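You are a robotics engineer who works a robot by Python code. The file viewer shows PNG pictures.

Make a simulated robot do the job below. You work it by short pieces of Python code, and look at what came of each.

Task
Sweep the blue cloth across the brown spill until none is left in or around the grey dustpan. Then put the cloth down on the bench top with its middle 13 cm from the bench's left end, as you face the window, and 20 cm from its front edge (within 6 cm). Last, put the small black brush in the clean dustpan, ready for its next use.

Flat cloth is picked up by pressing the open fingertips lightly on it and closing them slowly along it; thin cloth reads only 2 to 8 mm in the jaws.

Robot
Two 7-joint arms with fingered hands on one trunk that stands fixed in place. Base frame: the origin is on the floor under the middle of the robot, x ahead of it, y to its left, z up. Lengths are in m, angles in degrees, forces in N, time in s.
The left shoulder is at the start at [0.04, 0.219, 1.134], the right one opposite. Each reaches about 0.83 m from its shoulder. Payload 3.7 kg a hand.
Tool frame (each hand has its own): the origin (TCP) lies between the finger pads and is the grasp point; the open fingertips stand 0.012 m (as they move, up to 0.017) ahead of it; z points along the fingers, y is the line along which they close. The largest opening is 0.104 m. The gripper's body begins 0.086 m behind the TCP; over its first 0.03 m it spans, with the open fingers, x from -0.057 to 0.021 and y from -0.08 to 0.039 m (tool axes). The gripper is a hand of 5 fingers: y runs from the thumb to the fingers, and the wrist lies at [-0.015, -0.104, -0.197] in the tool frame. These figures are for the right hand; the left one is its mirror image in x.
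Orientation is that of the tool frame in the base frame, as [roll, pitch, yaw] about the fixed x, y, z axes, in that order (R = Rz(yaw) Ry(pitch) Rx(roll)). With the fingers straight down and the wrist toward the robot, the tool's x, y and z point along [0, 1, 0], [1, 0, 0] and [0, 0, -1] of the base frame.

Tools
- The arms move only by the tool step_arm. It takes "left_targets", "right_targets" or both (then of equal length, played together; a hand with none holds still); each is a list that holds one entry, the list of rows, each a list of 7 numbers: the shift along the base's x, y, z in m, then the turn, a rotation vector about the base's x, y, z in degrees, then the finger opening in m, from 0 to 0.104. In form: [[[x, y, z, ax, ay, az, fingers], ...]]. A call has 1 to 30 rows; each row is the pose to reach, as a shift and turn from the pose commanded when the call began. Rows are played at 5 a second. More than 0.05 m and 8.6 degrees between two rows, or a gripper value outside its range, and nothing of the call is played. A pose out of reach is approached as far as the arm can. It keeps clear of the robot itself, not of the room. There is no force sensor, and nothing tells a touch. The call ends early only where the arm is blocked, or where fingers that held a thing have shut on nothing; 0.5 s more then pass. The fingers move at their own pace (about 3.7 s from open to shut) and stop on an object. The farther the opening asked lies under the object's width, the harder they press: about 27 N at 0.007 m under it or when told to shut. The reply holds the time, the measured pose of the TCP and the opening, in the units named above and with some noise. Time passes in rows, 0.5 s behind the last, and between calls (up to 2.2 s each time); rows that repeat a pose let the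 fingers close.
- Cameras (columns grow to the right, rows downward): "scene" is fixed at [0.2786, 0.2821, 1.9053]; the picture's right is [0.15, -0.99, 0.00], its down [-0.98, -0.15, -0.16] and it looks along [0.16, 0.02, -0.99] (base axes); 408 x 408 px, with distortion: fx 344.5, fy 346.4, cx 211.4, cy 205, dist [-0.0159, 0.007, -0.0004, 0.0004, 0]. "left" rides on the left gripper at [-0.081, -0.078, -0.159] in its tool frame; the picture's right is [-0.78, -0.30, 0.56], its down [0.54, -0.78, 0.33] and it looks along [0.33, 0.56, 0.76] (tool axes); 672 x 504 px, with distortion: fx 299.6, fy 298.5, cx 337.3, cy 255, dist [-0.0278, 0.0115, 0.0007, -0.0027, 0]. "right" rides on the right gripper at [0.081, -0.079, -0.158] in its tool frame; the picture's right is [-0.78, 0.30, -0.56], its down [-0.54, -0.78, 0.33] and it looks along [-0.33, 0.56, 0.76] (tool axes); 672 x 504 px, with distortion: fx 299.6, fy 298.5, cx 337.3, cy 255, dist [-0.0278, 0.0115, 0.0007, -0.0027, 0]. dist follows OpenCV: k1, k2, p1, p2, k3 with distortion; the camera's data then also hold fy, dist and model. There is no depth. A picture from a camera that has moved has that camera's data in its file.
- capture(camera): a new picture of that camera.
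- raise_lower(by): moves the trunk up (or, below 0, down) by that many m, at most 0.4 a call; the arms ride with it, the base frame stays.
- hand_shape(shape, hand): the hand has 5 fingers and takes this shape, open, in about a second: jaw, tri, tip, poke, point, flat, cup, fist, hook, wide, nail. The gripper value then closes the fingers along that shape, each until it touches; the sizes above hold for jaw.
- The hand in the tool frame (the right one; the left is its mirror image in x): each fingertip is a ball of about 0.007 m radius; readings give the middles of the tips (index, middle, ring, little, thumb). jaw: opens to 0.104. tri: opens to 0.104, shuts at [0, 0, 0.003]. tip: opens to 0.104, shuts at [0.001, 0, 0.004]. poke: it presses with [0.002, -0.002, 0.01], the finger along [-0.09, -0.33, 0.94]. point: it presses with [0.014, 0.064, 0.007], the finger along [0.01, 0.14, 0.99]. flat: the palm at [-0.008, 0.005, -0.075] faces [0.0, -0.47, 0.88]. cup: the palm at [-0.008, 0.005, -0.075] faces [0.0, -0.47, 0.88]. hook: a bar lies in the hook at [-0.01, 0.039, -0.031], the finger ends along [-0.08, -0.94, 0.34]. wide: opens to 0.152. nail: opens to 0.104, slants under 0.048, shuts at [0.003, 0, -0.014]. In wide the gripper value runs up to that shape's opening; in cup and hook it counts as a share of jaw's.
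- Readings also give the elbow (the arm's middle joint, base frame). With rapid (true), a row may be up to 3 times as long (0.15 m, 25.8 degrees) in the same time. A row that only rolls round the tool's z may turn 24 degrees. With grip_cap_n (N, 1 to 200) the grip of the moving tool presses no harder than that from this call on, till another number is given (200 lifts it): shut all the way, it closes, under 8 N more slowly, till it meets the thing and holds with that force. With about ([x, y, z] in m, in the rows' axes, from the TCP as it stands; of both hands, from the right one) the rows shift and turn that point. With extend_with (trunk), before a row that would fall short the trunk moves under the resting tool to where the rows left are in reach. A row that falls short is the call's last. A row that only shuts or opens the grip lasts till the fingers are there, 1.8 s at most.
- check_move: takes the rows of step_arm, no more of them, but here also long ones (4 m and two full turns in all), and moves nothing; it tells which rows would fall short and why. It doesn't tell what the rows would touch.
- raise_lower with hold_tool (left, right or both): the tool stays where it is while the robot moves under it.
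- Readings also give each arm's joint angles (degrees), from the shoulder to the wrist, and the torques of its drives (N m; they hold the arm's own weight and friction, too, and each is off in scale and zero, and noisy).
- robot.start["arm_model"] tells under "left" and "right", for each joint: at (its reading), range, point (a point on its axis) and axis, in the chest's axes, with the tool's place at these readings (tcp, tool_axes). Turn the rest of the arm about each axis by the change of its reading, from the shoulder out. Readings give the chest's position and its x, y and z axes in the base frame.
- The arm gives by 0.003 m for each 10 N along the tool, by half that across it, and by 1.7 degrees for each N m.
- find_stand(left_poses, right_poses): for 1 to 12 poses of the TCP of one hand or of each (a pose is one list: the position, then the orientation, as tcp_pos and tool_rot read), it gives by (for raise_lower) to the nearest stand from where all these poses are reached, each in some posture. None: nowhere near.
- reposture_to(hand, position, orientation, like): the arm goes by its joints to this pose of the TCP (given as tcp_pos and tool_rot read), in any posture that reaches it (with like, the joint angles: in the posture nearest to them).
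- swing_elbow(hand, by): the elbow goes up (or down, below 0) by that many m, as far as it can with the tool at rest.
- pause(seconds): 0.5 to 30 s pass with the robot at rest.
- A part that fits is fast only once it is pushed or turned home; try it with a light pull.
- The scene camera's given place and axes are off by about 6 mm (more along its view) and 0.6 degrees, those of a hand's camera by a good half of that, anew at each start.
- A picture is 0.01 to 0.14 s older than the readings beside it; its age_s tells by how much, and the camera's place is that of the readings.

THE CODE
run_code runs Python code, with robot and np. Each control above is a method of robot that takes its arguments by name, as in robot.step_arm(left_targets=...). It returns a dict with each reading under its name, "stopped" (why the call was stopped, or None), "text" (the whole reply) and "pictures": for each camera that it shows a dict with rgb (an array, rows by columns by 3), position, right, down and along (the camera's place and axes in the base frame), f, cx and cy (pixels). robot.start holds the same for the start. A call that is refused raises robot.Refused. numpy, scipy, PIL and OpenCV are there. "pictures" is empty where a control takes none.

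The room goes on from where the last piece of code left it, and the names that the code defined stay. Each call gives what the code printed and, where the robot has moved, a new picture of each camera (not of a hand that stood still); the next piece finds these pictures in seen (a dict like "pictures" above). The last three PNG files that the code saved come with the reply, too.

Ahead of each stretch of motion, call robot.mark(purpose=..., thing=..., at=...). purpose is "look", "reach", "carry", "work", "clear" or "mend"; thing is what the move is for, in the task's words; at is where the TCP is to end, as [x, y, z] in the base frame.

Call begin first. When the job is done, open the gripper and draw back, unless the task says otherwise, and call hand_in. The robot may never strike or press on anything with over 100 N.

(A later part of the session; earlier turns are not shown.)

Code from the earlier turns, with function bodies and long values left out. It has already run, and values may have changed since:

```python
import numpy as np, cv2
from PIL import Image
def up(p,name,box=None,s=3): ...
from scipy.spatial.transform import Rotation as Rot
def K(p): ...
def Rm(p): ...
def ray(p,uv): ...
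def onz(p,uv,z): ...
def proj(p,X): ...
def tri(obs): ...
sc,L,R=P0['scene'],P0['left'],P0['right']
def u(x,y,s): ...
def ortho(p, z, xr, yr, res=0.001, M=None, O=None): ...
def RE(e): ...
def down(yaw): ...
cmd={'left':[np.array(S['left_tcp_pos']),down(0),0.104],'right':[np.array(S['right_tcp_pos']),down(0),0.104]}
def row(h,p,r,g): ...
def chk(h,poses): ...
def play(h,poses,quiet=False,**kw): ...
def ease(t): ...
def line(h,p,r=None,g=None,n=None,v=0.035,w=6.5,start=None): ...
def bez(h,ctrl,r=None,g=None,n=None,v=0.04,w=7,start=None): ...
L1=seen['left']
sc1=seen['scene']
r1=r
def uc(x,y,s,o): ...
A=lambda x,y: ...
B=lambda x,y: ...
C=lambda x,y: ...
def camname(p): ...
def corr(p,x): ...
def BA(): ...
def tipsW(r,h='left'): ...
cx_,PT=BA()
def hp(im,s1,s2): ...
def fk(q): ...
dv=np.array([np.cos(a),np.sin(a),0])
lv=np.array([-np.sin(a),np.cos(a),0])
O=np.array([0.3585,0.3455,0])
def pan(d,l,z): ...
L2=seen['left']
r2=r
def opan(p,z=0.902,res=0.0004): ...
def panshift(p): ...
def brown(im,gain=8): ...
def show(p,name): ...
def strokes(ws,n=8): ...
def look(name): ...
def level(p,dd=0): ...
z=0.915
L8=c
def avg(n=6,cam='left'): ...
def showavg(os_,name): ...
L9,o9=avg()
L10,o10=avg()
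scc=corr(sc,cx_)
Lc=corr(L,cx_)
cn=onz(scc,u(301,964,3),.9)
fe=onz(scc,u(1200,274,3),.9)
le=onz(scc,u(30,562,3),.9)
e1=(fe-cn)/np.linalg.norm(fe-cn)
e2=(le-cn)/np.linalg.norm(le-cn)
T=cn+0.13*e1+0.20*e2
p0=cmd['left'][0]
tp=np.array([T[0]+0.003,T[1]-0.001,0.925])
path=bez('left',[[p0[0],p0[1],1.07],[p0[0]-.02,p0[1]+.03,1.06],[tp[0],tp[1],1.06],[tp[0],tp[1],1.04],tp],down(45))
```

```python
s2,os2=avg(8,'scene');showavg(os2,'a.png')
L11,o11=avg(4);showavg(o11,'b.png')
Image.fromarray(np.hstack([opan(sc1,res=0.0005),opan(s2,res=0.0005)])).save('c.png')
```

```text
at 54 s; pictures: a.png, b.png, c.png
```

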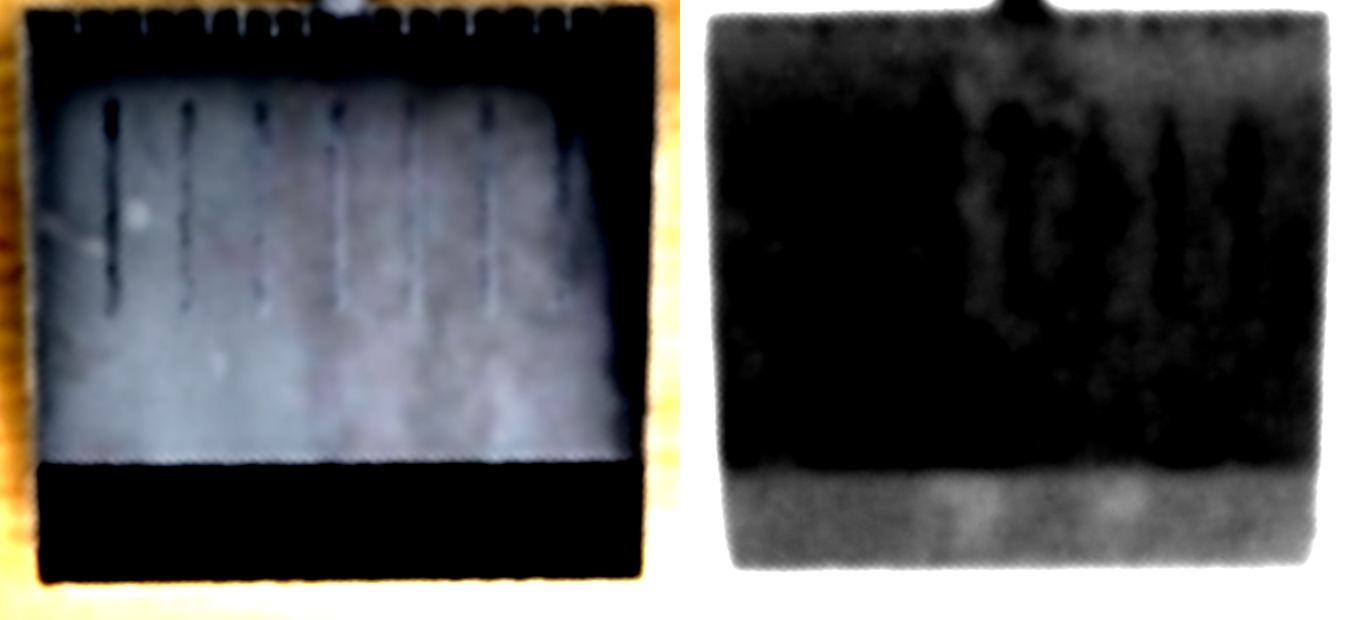

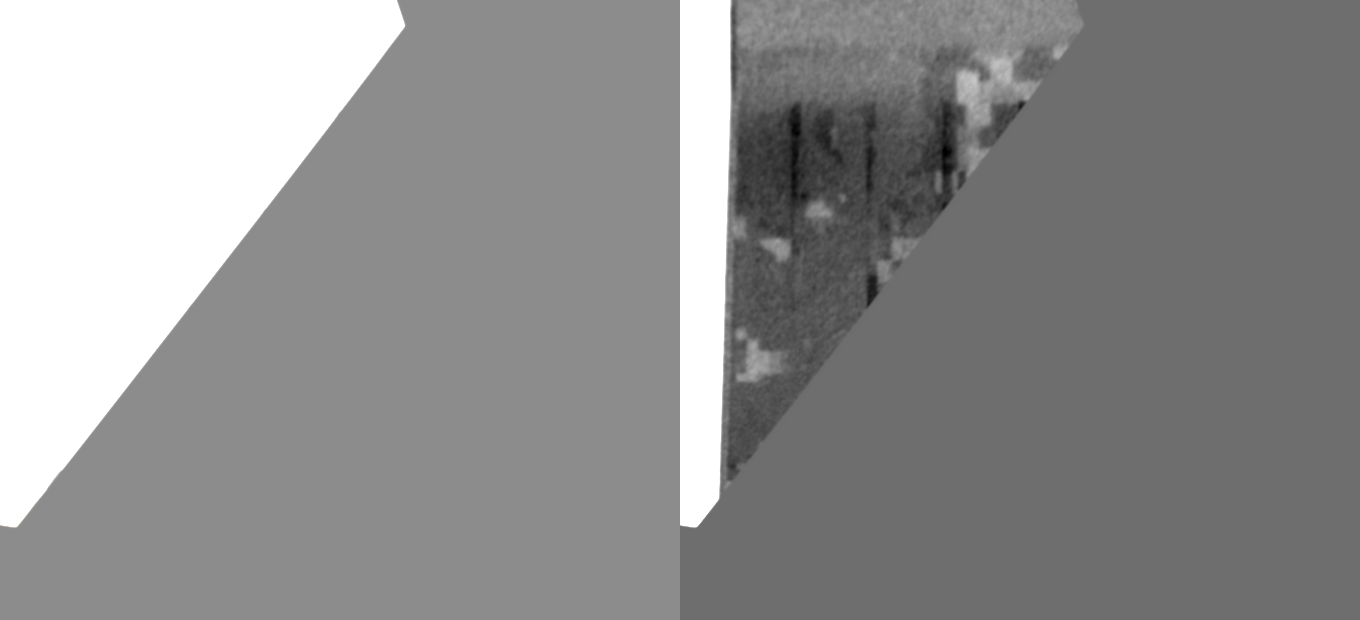

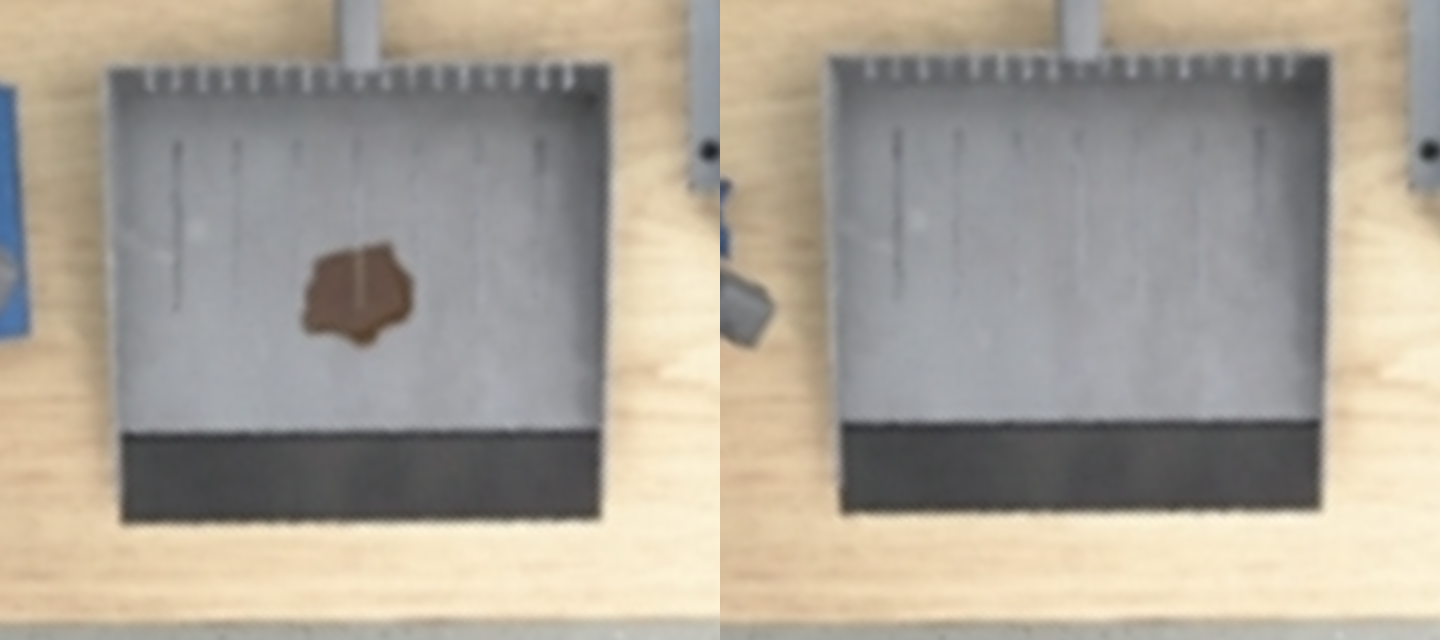

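```python
ob=np.mean([opan(p,res=0.0004).astype(np.float32) for p in (sc,sc1)],0)
def patch(o,d0,d1,l0,l1,dd=0):
    a_=o[int((0.26-d1-dd)/.0004):int((0.26-d0-dd)/.0004),int((0.18-l1)/.0004):int((0.18-l0)/.0004)].mean((0,1));return a_
for nm,b in [('film far',(0.143,0.165,-0.015,0.025)),('ref right',(0.1,0.165,-0.08,-0.04)),('ref front',(0.05,0.07,-0.03,0.03))]:
    a_,b_=patch(ob,*b),patch(os2,*b,0.005);print(nm,a_,b_,a_[0]/a_[2],b_[0]/b_[2])
Rc=corr(R,cx_)
l_=lambda x,y:(Lc,uc(x,y,10,(460,20)));r_=lambda x,y:(Rc,uc(x,y,10,(220,125)))
for nm,o in [('bristleFL',[l_(385,748),r_(232,460)]),('bristleFR',[l_(630,472),r_(533,578)]),('label',[l_(503,507),r_(425,467)]),('topL',[l_(310,535),r_(333,297)]),('topR',[l_(553,265),r_(603,410)])]:
    print(nm,*tri(o))
print(onz(*l_(385,748),.9),onz(*r_(232,460),.9),onz(*l_(630,472),.9),onz(*r_(533,578),.9),onz(*l_(285,725),.9))
print('box',tri([(scc,u(651,461,3)),(Lc,u(864,294,2)),(Rc,u(296,226,2))]),tri([(scc,u(890,283,3)),(Rc,u(632,257,2))]),onz(Rc,u(290,278,2),.9),onz(Rc,u(606,294,2),.9))
up(s2,'a.png',(245,110,305,165),14)
```

```text
film far [150.6434 151.6041 155.7166] [152.7805 153.4824 157.7983] 0.9674209 0.96820086
ref right [154.3322 155.6593 159.6951] [154.7355 156.0602 160.0408] 0.9664178 0.96685046
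ref front [164.0836 166.3771 171.5662] [164.0719 166.4243 171.715 ] 0.956387 0.9554896
bristleFL [0.6491 0.1606 0.9052] [array([-0.2, -0.2]), array([-0.1,  0.2])]
bristleFR [0.671  0.1049 0.9011] [array([-0.4, -0.4]), array([-0.2,  0.4])]
label [0.6574 0.1325 0.9255] [array([-0.2, -0.2]), array([-0.1,  0.3])]
topL [0.6603 0.1607 0.9439] [array([-0.4, -0.5]), array([-0.2,  0.5])]
topR [0.6732 0.1127 0.947 ] [array([-0.8, -0.9]), array([-0.4,  0.9])]
[0.6534 0.1584 0.9   ] [0.6538 0.1611 0.9   ] [0.6709 0.1044 0.9   ] [0.673 0.105 0.9  ] [0.6715 0.1653 0.9   ]
box (array([0.5837, 0.3002, 0.9692]), [array([ 0.8, -0. ]), array([-1.2,  0.2]), array([-1.1,  0.2])]) (array([0.7954, 0.0953, 0.9699]), [array([-0.2,  0. ]), array([0.3, 0.2])]) [0.5923 0.304  0.9   ] [0.8069 0.093  0.9   ]
at 54 s; pictures: a.png
```

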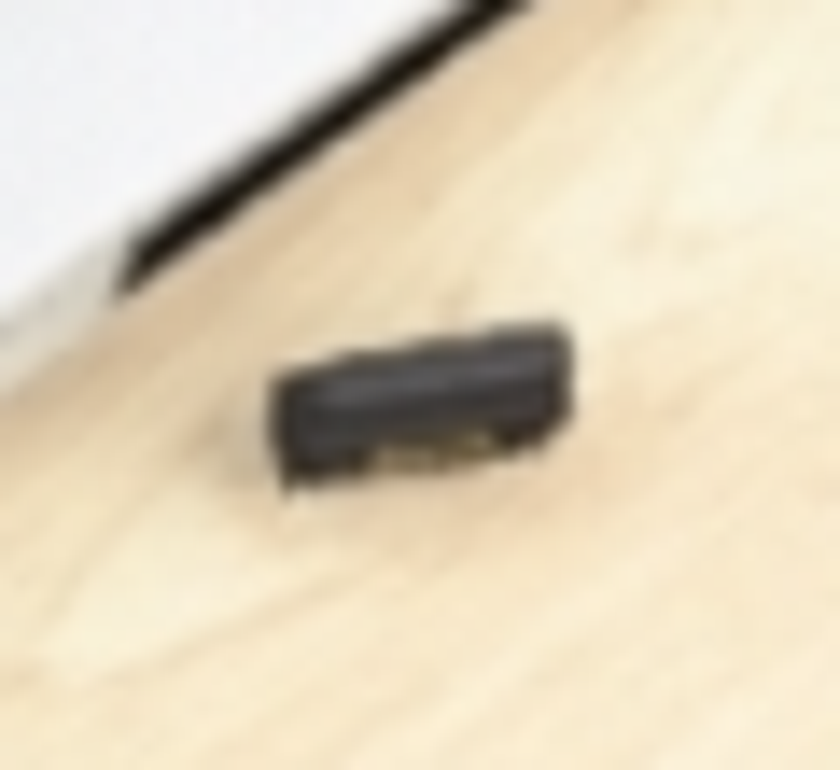

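```python
p0,rr,_=cmd['left']
robot.mark(purpose='clear',thing='blue cloth',at=[0.325,0.585,1.02])
rows=[(np.array([p0[0],p0[1],zz]),rr,g) for zz,g in zip([.922,.920,.918,.917,.916,.916,.916,.916,.916,.916],[.008,.014,.02,.026,.032,.038,.044,.05,.056,.062])]
rows+=bez('left',[[p0[0],p0[1],1.0],[0.325,0.585,1.02]],start=rows[-1],n=6)
r=play('left',rows)
```

```text
t 58.4 cmd [0.325 0.585 1.02 ] tcp [0.3252, 0.5834, 1.0218] [-180.0, -0.2, 134.9] w 0.0607
  tips [[-0.0058, 0.0369, 0.0033], [0.0112, 0.0367, 0.0044], [0.028, 0.0383, -0.0002], [0.0432, 0.041, -0.0125], [0.0003, -0.0392, 0.0035]]
  q [-11.2, 65.6, 52.7, 113.2, 50.0, -106.7, 34.1] tau [4.7, 10.72, 3.61, 2.43, -0.27, 0.96, -0.07] chest [0.0018, 0.003, 1.1331]
at 58 s; pictures: scene, left
```

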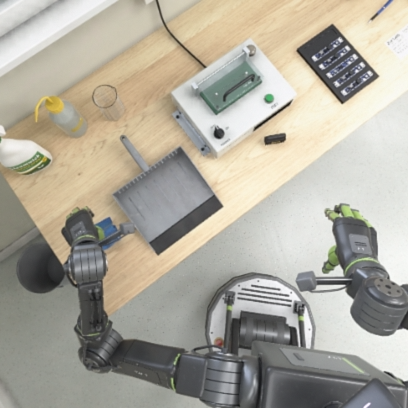

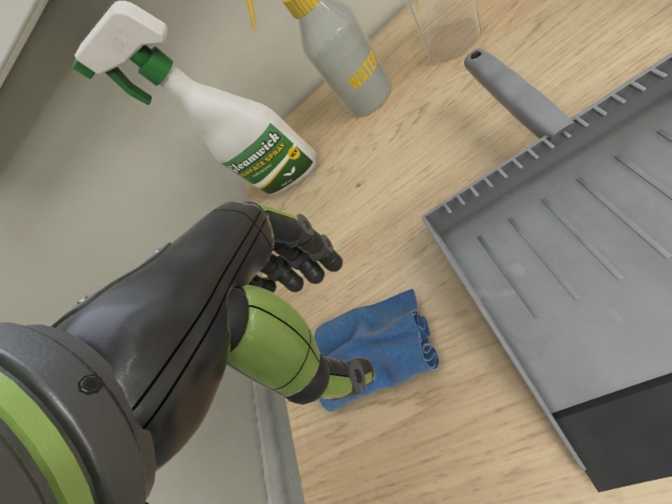

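```python
L12=corr(seen['left'],cx_)
cs=np.array([onz(L12,uv,0.906) for uv in [(414,290),(438,368),(326,411),(314,326)]]);m=cs.mean(0)-cn;print(cs,m@e1,m@e2)
def intool(p,rd,uv,x):
    o,d=ray(corr(p,cx_),np.array(uv,float));Rt=RE(rd['left_tool_rot']).inv();o=Rt.apply(o-np.array(rd['left_tcp_pos']));d=Rt.apply(d);return o+d*(x-o[0])/d[0]
for x in(-0.014,):
    print([intool(L2,r2,uv,x) for uv in [(314.5,247),(339.5,272)]],[intool(L1,r1,uv,x) for uv in [(305,224),(327,244)]])
Bc=np.array([0.669,0.135,0])
path=bez('left',[[0.40,0.45,1.07],[0.58,0.16,1.08],[0.663,0.132,1.06],[0.663,0.132,1.0]],down(19),0.034)
print(len(path));chk('left',path+[([0.669,0.133,0.935],down(19),0.034)])
```

```text
[[0.3671 0.5877 0.906 ]
 [0.3071 0.5448 0.906 ]
 [0.2239 0.6367 0.906 ]
 [0.2957 0.6899 0.906 ]] 0.12643934934117235 0.1950609244797553
[array([-0.014,  0.028, -0.03 ]), array([-0.014 ,  0.017 , -0.0082])] [array([-0.014 ,  0.0482, -0.0321]), array([-0.014 ,  0.0412, -0.0113])]
23
left hand would fall short: row 17, 18, 19, 20, 21, 22, 23, 24 (row 17: joint 1, 2 at its end (1 is at the shoulder); short by 0.017 m and 1.0 degrees; another posture of the arm reaches the last pose; with extend_with the robot looks for a place from which the rows are in reach)
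left fingertips at the last pose, as now bent (base frame): [[0.705, 0.138, 0.933], [0.7, 0.154, 0.933], [0.695, 0.17, 0.937], [0.693, 0.185, 0.949], [0.632, 0.119, 0.934]]
at 58 s; pictures: scene
```

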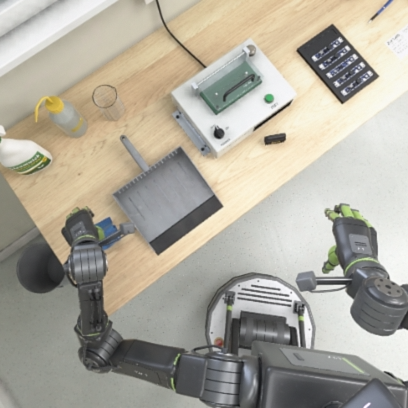

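```python
def variant(ctrl,yawf,n=20,g=0.034):
    pth=bez('left',ctrl,down(19),g,n=n)
    return [(q[0],down(yawf((i+1)/n)),q[2]) for i,q in enumerate(pth)]
E=[0.663,0.132,1.0]
V={}
V['a']=variant([[0.42,0.46,1.08],[0.60,0.20,1.08],[0.663,0.132,1.06],E],lambda t:45-26*ease(t))
V['b']=variant([[0.42,0.46,1.08],[0.60,0.20,1.08],[0.663,0.132,1.06],E],lambda t:45-26*ease(min(1,t*2)))
V['c']=variant([[0.48,0.50,1.08],[0.62,0.22,1.08],[0.663,0.132,1.06],E],lambda t:45-26*ease(min(1,t*2)))
V['d']=variant([[0.48,0.50,1.08],[0.62,0.22,1.08],[0.663,0.132,1.06],E],lambda t:45-26*ease(t))
rest=[([0.669,0.133,0.935],down(19),0.034),([0.655,0.13,1.02],down(19),0.034),(pan(0.125,-0.02,1.02),down(25),0.034),(pan(0.125,-0.02,0.937),down(25),0.034),(pan(0.1,0.0,1.1),down(25),0.034)]
for k,v in V.items():
    print(k,max(np.linalg.norm(np.diff([q[0] for q in v],axis=0),axis=1)));chk('left',v+rest)
```

```text
a 0.044646857188884864
left hand would fall short: row 15, 16, 17, 18, 19, 20, 21, 22, 23 (row 15: joint 1, 2 at its end (1 is at the shoulder); short by 0.024 m and 1.0 degrees; another posture of the arm reaches the last pose; with extend_with the robot looks for a place from which the rows are in reach)
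left fingertips at the last pose, as now bent (base frame): [[0.465, 0.424, 1.098], [0.458, 0.439, 1.098], [0.452, 0.455, 1.102], [0.448, 0.47, 1.114], [0.394, 0.397, 1.099]]
b 0.044646857188884864
left hand would fall short: row 15, 16, 17, 18, 19, 20, 21, 22, 23 (row 15: joint 1, 2 at its end (1 is at the shoulder); short by 0.016 m and 0.0 degrees; another posture of the arm reaches the last pose; with extend_with the robot looks for a place from which the rows are in reach)
left fingertips at the last pose, as now bent (base frame): [[0.465, 0.424, 1.098], [0.458, 0.439, 1.098], [0.452, 0.455, 1.102], [0.448, 0.47, 1.114], [0.394, 0.397, 1.099]]
c 0.04508729836153492
left hand would fall short: row 15, 16, 17, 18, 19, 20, 21, 22, 23 (row 15: joint 1, 2 at its end (1 is at the shoulder); short by 0.019 m and 0.0 degrees; another posture of the arm reaches the last pose; with extend_with the robot looks for a place from which the rows are in reach)
left fingertips at the last pose, as now bent (base frame): [[0.465, 0.424, 1.098], [0.458, 0.439, 1.098], [0.452, 0.455, 1.102], [0.448, 0.47, 1.114], [0.394, 0.397, 1.099]]
d 0.04508729836153492
left hand would fall short: row 15, 16, 17, 18, 19, 20, 21, 22, 23 (row 15: joint 1, 2 at its end (1 is at the shoulder); short by 0.028 m and 1.0 degrees; another posture of the arm reaches the last pose; with extend_with the robot looks for a place from which the rows are in reach)
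left fingertips at the last pose, as now bent (base frame): [[0.465, 0.424, 1.098], [0.458, 0.439, 1.098], [0.452, 0.455, 1.102], [0.448, 0.47, 1.114], [0.394, 0.397, 1.099]]
at 58 s; pictures: scene
```

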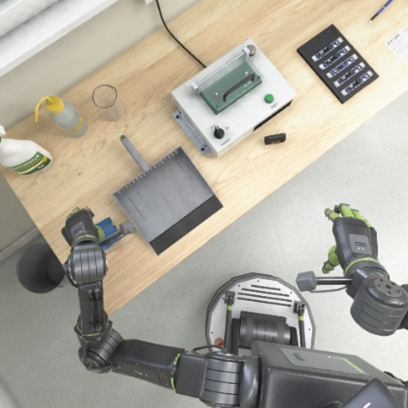

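```python
def var2(ctrl,yawf,tiltf,n=20,g=0.034):
    pth=bez('left',ctrl,down(19),g,n=n)
    return [(q[0],down(yawf((i+1)/n))*Rot.from_euler('x',-tiltf((i+1)/n),degrees=True),q[2]) for i,q in enumerate(pth)]
print((down(0)*Rot.from_euler('x',-20,degrees=True)).as_matrix()[:,2])
def chk2(poses): return robot.check_move(left_targets=[[row('left',*q) for q in poses]])['text'].split('\n')[0][:150]
CT={'low':[[0.42,0.44,1.02],[0.54,0.20,1.02],[0.65,0.135,1.03],E],'mid':[[0.44,0.47,1.04],[0.58,0.22,1.05],[0.663,0.132,1.04],E],'out':[[0.52,0.56,1.04],[0.56,0.22,1.05],[0.663,0.132,1.04],E]}
V={}
for cn_,ct in CT.items():
    for yn,yf in {'late':lambda t:45-26*ease(t),'early':lambda t:45-26*ease(min(1,t*2.5))}.items():
        for tl in (0,15,30):
            V[cn_,yn,tl]=v=var2(ct,yf,lambda t:tl*np.sin(np.pi*t**0.75))
            print(cn_,yn,tl,chk2(v+rest))
```

```text
[ 0.342  -0.     -0.9397]
low late 0 left hand would fall short: row 15, 16, 17, 18, 19, 20, 21, 22, 23 (row 15: joint 1, 2 at its end (1 is at the shoulder); short by 0.005 m and 0.0 deg
low late 15 left hand would fall short: row 16, 17, 18, 19, 20, 21, 22, 23 (row 16: joint 1, 2 at its end (1 is at the shoulder); short by 0.028 m and 2.0 degrees
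low late 30 every row is in reach
low early 0 left hand would fall short: row 16, 17, 18, 19, 20, 21, 22, 23 (row 16: joint 1, 2 at its end (1 is at the shoulder); short by 0.028 m and 0.0 degrees
low early 15 left hand would fall short: row 16, 17, 18, 19, 20, 21, 22, 23 (row 16: joint 1, 2 at its end (1 is at the shoulder); short by 0.02 m and 1.0 degrees;
low early 30 every row is in reach
mid late 0 left hand would fall short: row 15, 16, 17, 18, 19, 20, 21, 22, 23 (row 15: joint 1, 2 at its end (1 is at the shoulder); short by 0.011 m and 0.0 deg
mid late 15 left hand would fall short: row 16, 17, 18, 19, 20, 21, 22, 23 (row 16: joint 1, 2 at its end (1 is at the shoulder); short by 0.032 m and 2.0 degrees
mid late 30 every row is in reach
mid early 0 left hand would fall short: row 15, 16, 17, 18, 19, 20, 21, 22, 23 (row 15: joint 1, 2 at its end (1 is at the shoulder); short by 0.005 m and 0.0 deg
mid early 15 left hand would fall short: row 16, 17, 18, 19, 20, 21, 22, 23 (row 16: joint 1, 2 at its end (1 is at the shoulder); short by 0.024 m and 1.0 degrees
mid early 30 every row is in reach
out late 0 left hand would fall short: row 15, 16, 17, 18, 19, 20, 21, 22, 23 (row 15: joint 1, 2 at its end (1 is at the shoulder); short by 0.01 m and 0.0 degr
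out late 15 left hand would fall short: row 16, 17, 18, 19, 20, 21, 22, 23 (row 16: joint 1, 2 at its end (1 is at the shoulder); short by 0.031 m and 2.0 degrees
out late 30 every row is in reach
out early 0 left hand would fall short: row 16, 17, 18, 19, 20, 21, 22, 23 (row 16: joint 1, 2 at its end (1 is at the shoulder); short by 0.033 m and 0.0 degrees
out early 15 left hand would fall short: row 16, 17, 18, 19, 20, 21, 22, 23 (row 16: joint 1, 2 at its end (1 is at the shoulder); short by 0.022 m and 1.0 degrees
out early 30 every row is in reach
at 58 s; pictures: scene
```

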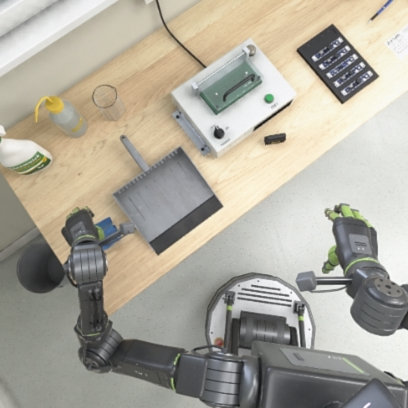

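```python
tf=lambda t:36*(ease(t/0.42) if t<0.42 else 1 if t<0.52 else ease((1-t)/0.48))
v=var2([[0.43,0.46,1.04],[0.56,0.21,1.05],[0.66,0.132,1.04],E],lambda t:45-26*ease(min(1,t*1.6)),tf,n=21)
res=chk2(v+rest);print(res)
assert res.startswith('every')
robot.mark(purpose='reach',thing='small black brush',at=[0.669,0.133,0.937])
h=robot.hand_shape(shape='tri',hand='left');print(h['left_fingertips'],h['left_gripper_width'],h['left_tcp_pos'])
gs=np.clip(0.104-0.006*np.arange(1,22),0.036,1)
r=play('left',[(q[0],q[1],g) for q,g in zip(v,gs)])
```

```text
every row is in reach
[[-0.008, 0.0571, 0.0031], [0.0079, 0.0592, 0.0054], [0.0248, -0.008, -0.0498], [0.0376, -0.0098, -0.0577], [0.001, -0.0589, 0.0018]] 0.1037 [0.3256, 0.5835, 1.0214]
t 64.6 cmd [0.663 0.132 1.   ] tcp [0.661, 0.1309, 1.001] [-180.0, 0.0, 108.9] w 0.035
  tips [[-0.0085, 0.0253, 0.0041], [0.0083, 0.0256, 0.0047], [0.0246, -0.0069, -0.0563], [0.0367, -0.0081, -0.0621], [0.0012, -0.026, 0.0036]]
  q [72.5, 8.7, -39.4, 67.2, 18.6, -98.7, 45.6] tau [15.84, 0.35, 2.86, 5.97, -0.36, 0.7, -0.07] chest [0.0029, 0.0002, 1.1326]
at 65 s; pictures: scene, left
```

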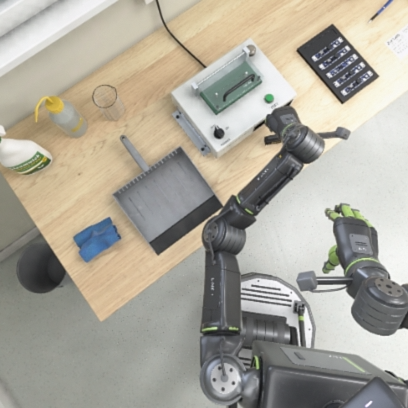

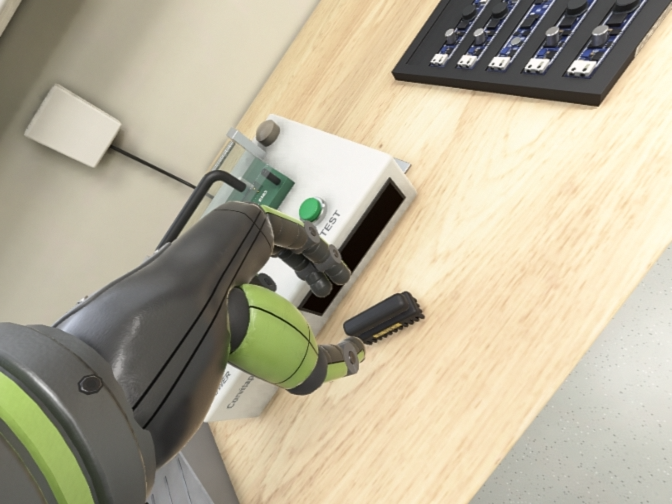

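```python
L13=corr(seen['left'],cx_);r13=r
def boxpts(c,yaw,lx,ly,z0,z1):
    a=np.radians(yaw);n=np.array([np.cos(a),np.sin(a),0]);t=np.array([-np.sin(a),np.cos(a),0])
    return np.array([np.array([c[0],c[1],z])+i*t*lx/2+j*n*ly/2 for z in(z0,z1) for i,j in[(-1,-1),(1,-1),(1,1),(-1,1)]])
def overlay(p,box,s,bs):
    im=Image.fromarray(np.asarray(p['rgb']).astype(np.uint8)).crop(box);im=np.array(im.resize((im.width*s,im.height*s),Image.BICUBIC))
    im=(255*(im/255.)**0.6).astype(np.uint8).copy()
    for b,col in zip(bs,[(255,0,0),(0,255,0),(0,100,255)]):
        q=((proj(p,b)-box[:2]+.5)*s).astype(int)
        for i,j in [(0,1),(1,2),(2,3),(3,0),(4,5),(5,6),(6,7),(7,4),(0,4),(1,5),(2,6),(3,7)]: cv2.line(im,tuple(map(int,q[i])),tuple(map(int,q[j])),col,1)
    return im
c0=(0.670,0.135);y0=18.5
bs=[boxpts(c0,y0,.058,.02,.9,.918),boxpts(c0,y0,.062,.024,.918,.928),boxpts(c0,y0,.056,.013,.928,.946)]
Image.fromarray(overlay(L13,(325,270,445,370),9,bs)).save('a.png')
Image.fromarray(overlay(L13,(325,270,445,370),9,[])).save('b.png')
Image.fromarray(np.hstack([overlay(Lc,(470,35,540,105),8,bs),overlay(Rc,(228,132,298,202),8,bs)])).save('c.png')
```

```text
at 65 s; pictures: a.png, b.png, c.png
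```

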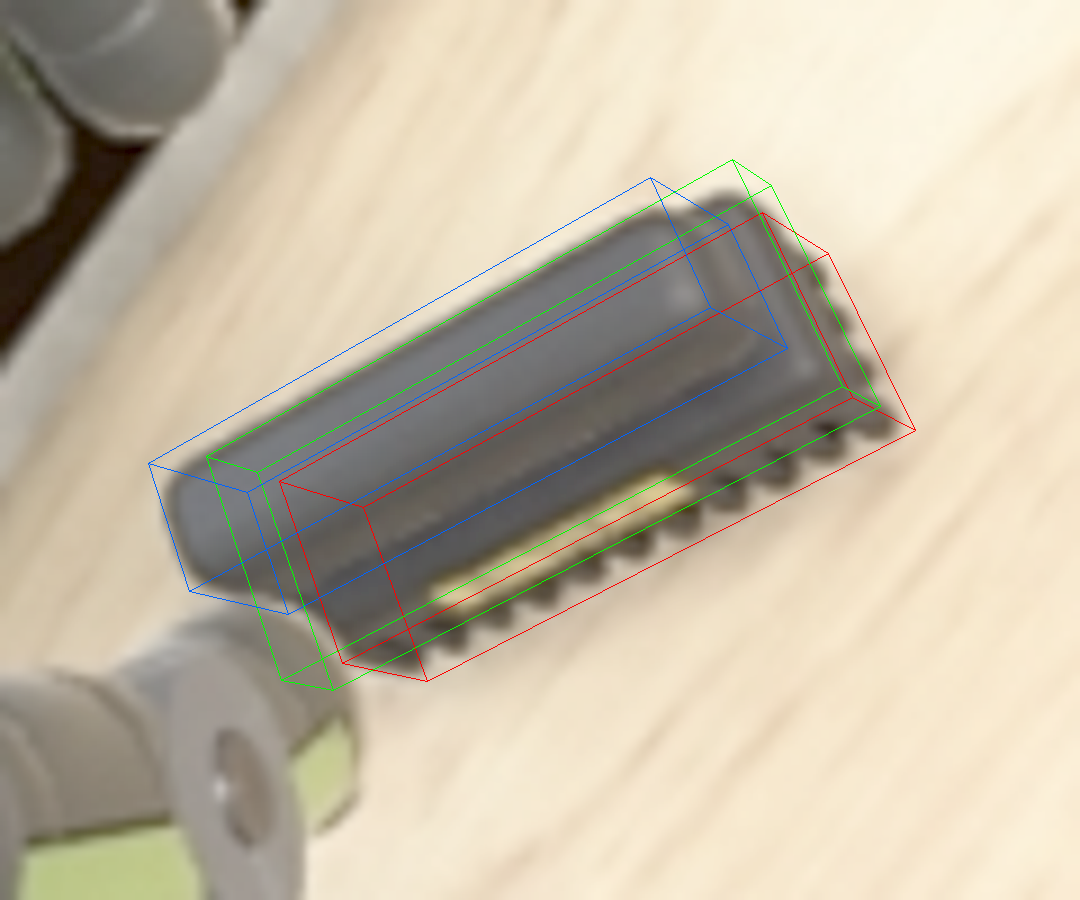

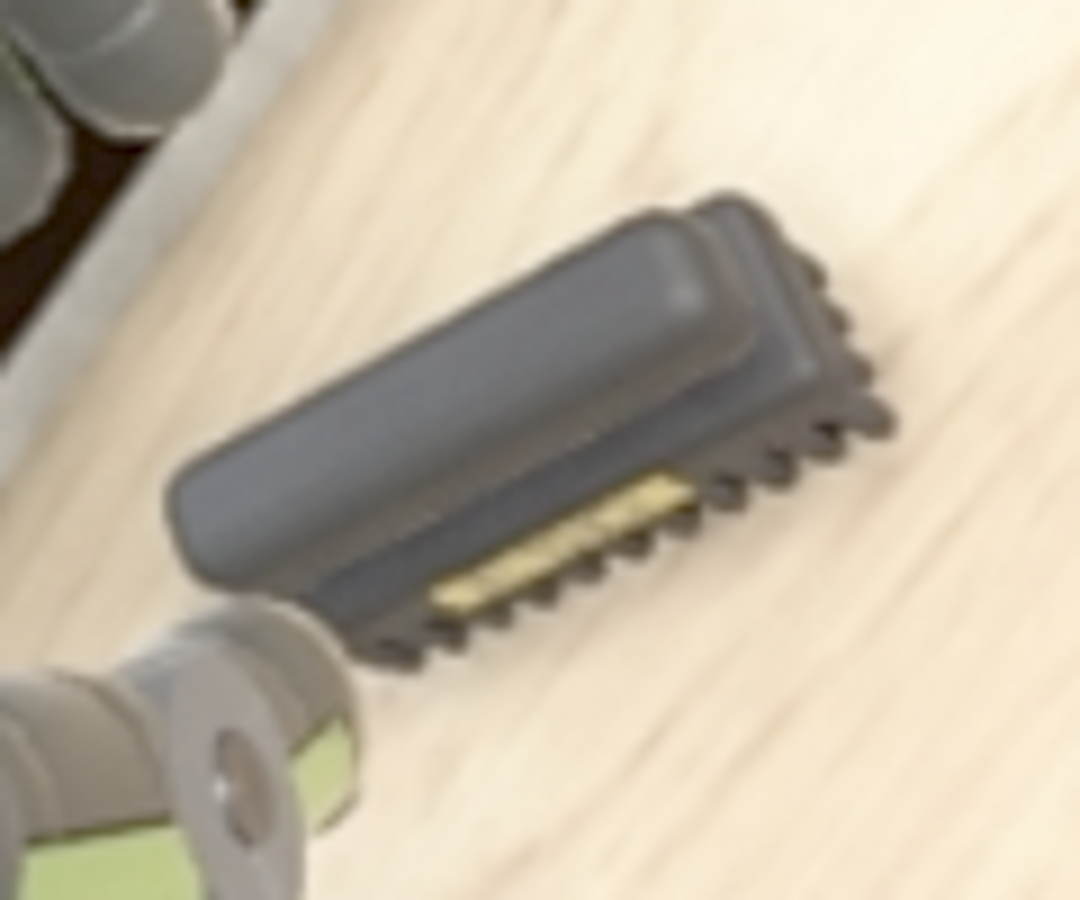

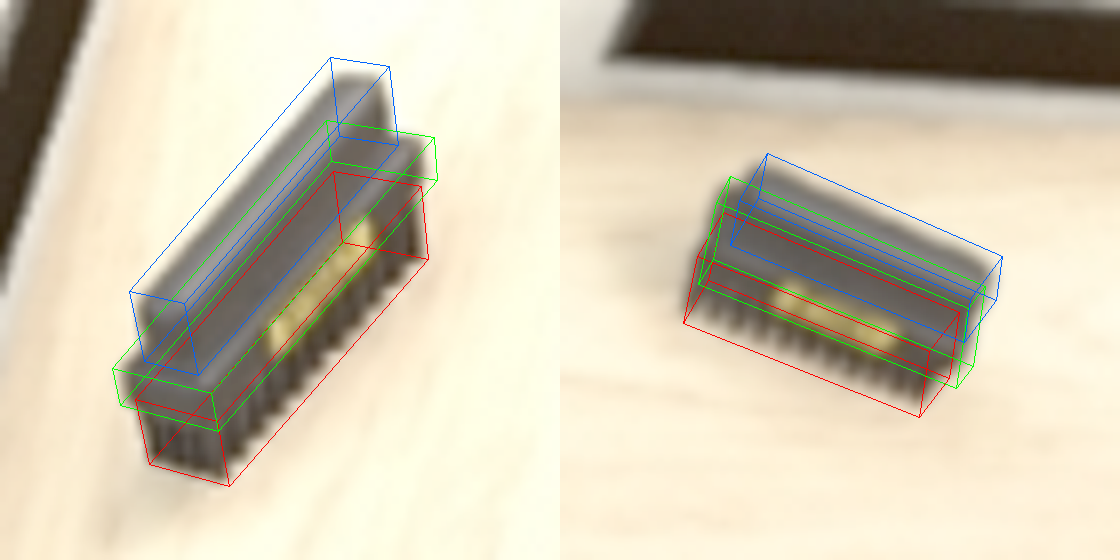

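```python
G=np.array([0.6715,0.136,0.939])
robot.mark(purpose='reach',thing='small black brush',at=list(map(float,G)))
r=play('left',bez('left',[[G[0]-0.002,G[1],0.975],G],down(18.5),0.03,n=6))
up(robot.capture(camera='left')['pictures']['left'],'a.png',(240,180,460,380),4)
if np.linalg.norm(np.array(r['left_tcp_pos'])-[0.67,0.135,0.94])<0.004:
    rg=play('left',[(G,down(18.5),g) for g in (0.02,0.012,0.0,0.0)],grip_cap_n=12)
```

```text
t 66.2 cmd [0.6715 0.136  0.939 ] tcp [0.6691, 0.1344, 0.941] [-179.9, -0.1, 108.4] w 0.0296
  tips [[-0.0074, 0.0217, 0.0042], [0.0089, 0.0225, 0.0034], [0.0253, -0.0076, -0.0553], [0.0367, -0.0081, -0.0621], [-0.0004, -0.0227, 0.0031]]
  q [66.7, 9.4, -40.2, 66.0, 16.8, -91.9, 46.1] tau [15.9, 0.16, 2.94, 6.01, -0.4, 0.8, -0.06] chest [0.0029, 0.0002, 1.1326]
t 68.3 cmd [0.6715 0.136  0.939 ] tcp [0.6691, 0.1343, 0.9411] [-179.9, 0.0, 108.4] w 0.0153
  tips [[-0.0078, 0.0131, 0.0033], [0.0089, 0.0119, 0.0037], [0.0237, -0.0066, -0.063], [0.0362, -0.0073, -0.0684], [-0.0003, -0.0122, 0.0025]]
  q [66.7, 9.4, -40.2, 66.0, 16.8, -91.9, 46.1] tau [16.25, -0.1, 2.9, 6.21, -0.39, 0.77, -0.08] chest [0.0029, 0.0002, 1.1326]
at 68 s; pictures: scene, left, a.png
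```

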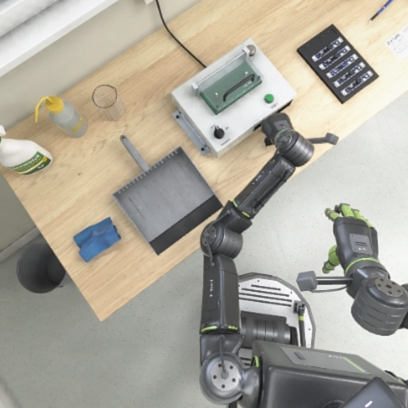

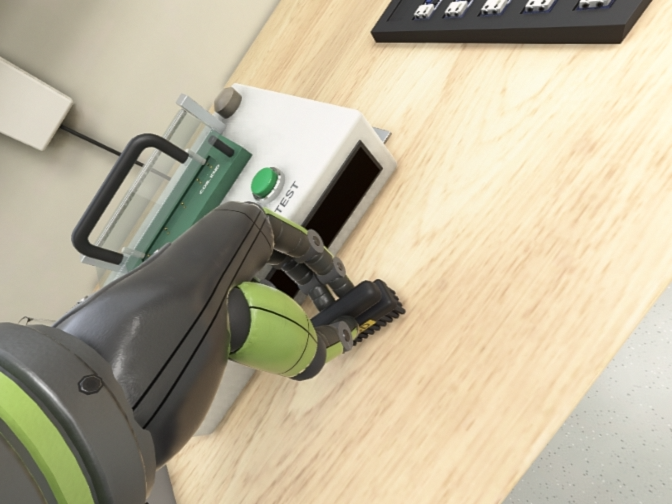

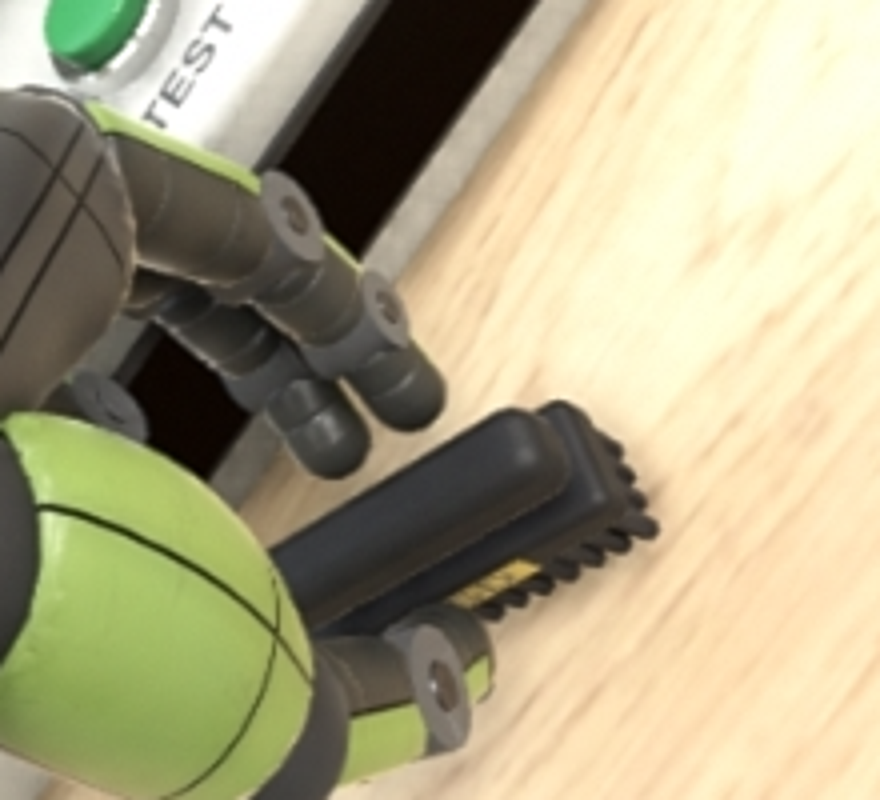

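```python
L14=seen['left']
Pp=pan(0.13,0.0,0.952)
path=bez('left',[[0.668,0.133,1.06],[0.60,0.13,1.04],[0.46,0.36,1.04],[Pp[0],Pp[1],1.06],Pp],down(44.5),n=20)
print(np.array([[*q[0],(q[0]-O)@dv,(q[0]-O)@lv] for q in path]))
res=chk2(path+[(pan(0.13,0,0.94),down(44.5),0),(pan(0.12,0,1.02),down(44.5),0.04),(np.array([0.40,0.43,1.12]),down(30),0.04)]);print(res)
if res.startswith('every'):
    robot.mark(purpose='carry',thing='small black brush',at=list(map(float,pan(0.13,0,0.942))))
    r=play('left',path)
    c=robot.capture(camera='left')['pictures']['left']
    Image.fromarray(np.hstack([overlay(L14,(290,240,430,380),5,[]),overlay(c,(290,240,430,380),5,[])])).save('a.png')
```

```text
[[ 0.6714  0.1359  0.9426  0.0763 -0.3688]
 [ 0.6707  0.1357  0.9527  0.0756 -0.3685]
 [ 0.6685  0.1355  0.9686  0.074  -0.3671]
 [ 0.6626  0.1368  0.9888  0.0706 -0.362 ]
 [ 0.6493  0.1431  1.0095  0.0655 -0.3482]
 [ 0.629   0.1578  1.0243  0.0614 -0.3235]
 [ 0.6063  0.179   1.0327  0.0601 -0.2925]
 [ 0.5835  0.2043  1.0372  0.0615 -0.2584]
 [ 0.5612  0.2323  1.0396  0.0652 -0.2228]
 [ 0.5398  0.262   1.0404  0.0708 -0.1866]
 [ 0.5198  0.2927  1.0399  0.078  -0.1507]
 [ 0.5014  0.3235  1.0381  0.0865 -0.1159]
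 [ 0.4851  0.3535  1.0344  0.0959 -0.083 ]
 [ 0.4713  0.3819  1.0281  0.106  -0.0531]
 [ 0.4606  0.4068  1.0173  0.1158 -0.0278]
 [ 0.4542  0.4248  1.0006  0.1239 -0.0105]
 [ 0.4519  0.4334  0.9815  0.1282 -0.0028]
 [ 0.4513  0.436   0.9657  0.1297 -0.0005]
 [ 0.4512  0.4366  0.9556  0.13   -0.    ]
 [ 0.4512  0.4366  0.952   0.13   -0.    ]]
every row is in reach
!! time: 71.7
left_tcp_pos: [0.4776, 0.3637, 1.0336]
left_tool_rot: [-179.8, 0.0, 127.5]
left_gripper_width: 0.0003
left_shape: tri
left_fingertips: [[-0.0088, 0.0054, 0.0039], [0.0101, 0.0048, 0.0042], [0.0259, -0.0071, -0.0551], [0.0361, -0.0086, -0.0615], [0.0001, -0.0064, 0.0025]]
left_joint angles: [76.1, 63.6, -53.3, 113.3, 55.0, -107.2, 71.5]
left_joint torques: [10.47, 2.01, 4.59, 1.12, -0.47, 0.21, -0.13]
left_elbow: [0.1929, 0.4965, 1.1122]
right_tcp_pos: [0.3595, 0.0457, 1.2102]
right_tool_rot: [-179.8, -0.1, 89.8]
right_gripper_width: 0.1039
right_shape: jaw
right_fingertips: [[0.0055, 0.0585, 0.0023], [-0.0109, 0.06, 0.0037], [-0.0288, 0.0584, 0.0006], [-0.0432, 0.0568, -0.0195], [0.0004, -0.0581, 0.002]]
right_joint angles: [137.7, 11.5, -85.3, 99.6, -78.4, 94.9, -90.9]
right_joint torques: [9.21, 1.39, 3.91, -4.56, -0.74, -0.16, -0.1]
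right_elbow: [0.2484, -0.2609, 1.3699]
left joints allow a turn about the tool's z of: [190.0, -120.0]
trunk travel left (down, up): [-0.373, 0.099]
chest position: [0.0017, 0.0018, 1.1337]
chest axes: [[1.0, -0.0001, -0.0018], [0.0001, 1.0, -0.0014], [0.0018, 0.0014, 1.0]]
stopped in row 14 (left hand): the held thing left the tool; the commanded pose is now the measured one
at 72 s; pictures: scene, left, a.png
```

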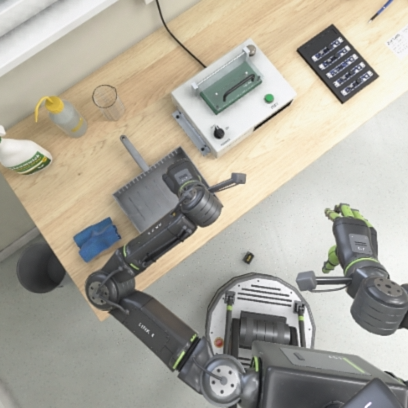

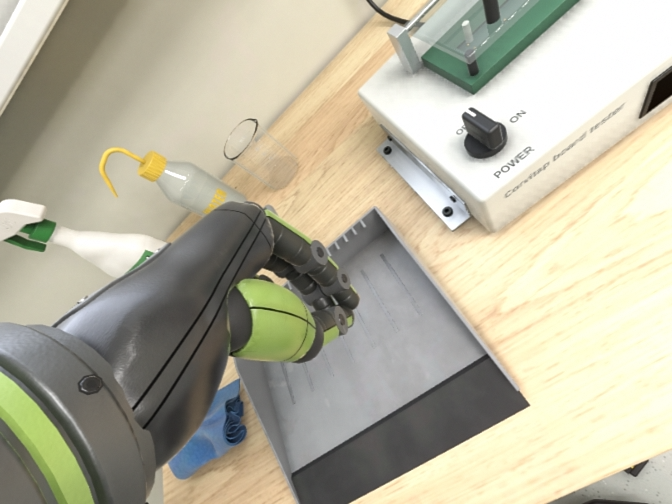

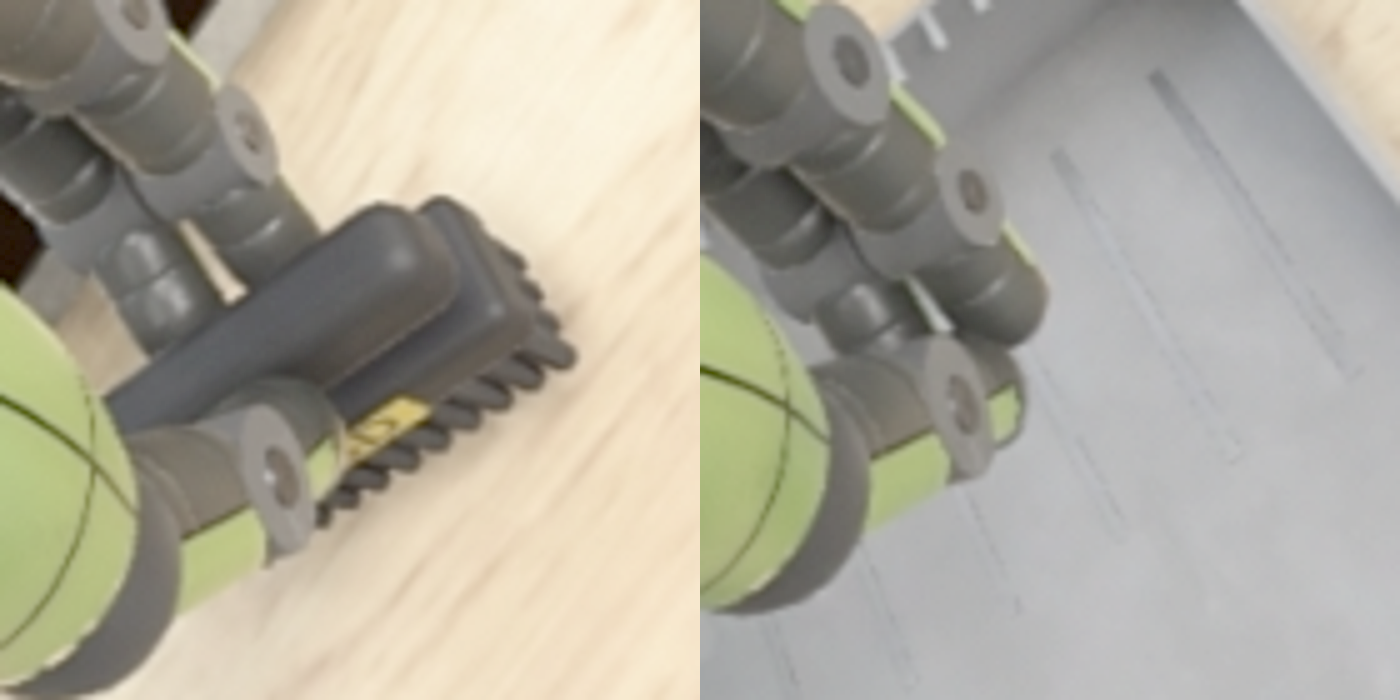

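```python
rS=r
cmd['left']=[np.array(r['left_tcp_pos']),RE(r['left_tool_rot']),0.0]
s3=robot.capture(camera='scene')['pictures']['scene'];R3=robot.capture(camera='right')['pictures']['right'];L15=robot.capture(camera='left')['pictures']['left']
def corr2(p,i):
    d=cx_[6*i:6*i+6];q=dict(p);M=Rm(p)
    q['position']=np.array(p['position'])+M@d[:3];M2=M@Rot.from_rotvec(d[3:]).as_matrix()
    q['right'],q['down'],q['along']=M2.T;return q
print(onz(corr2(s3,0),(248,257),0.012))
up(s3,'a.png',(200,220,320,320),9);up(R3,'b.png',s=2);up(L15,'c.png',(572,420,672,504),9)
```

```text
[0.3348 0.0763 0.012 ]
at 72 s; pictures: a.png, b.png, c.png
```

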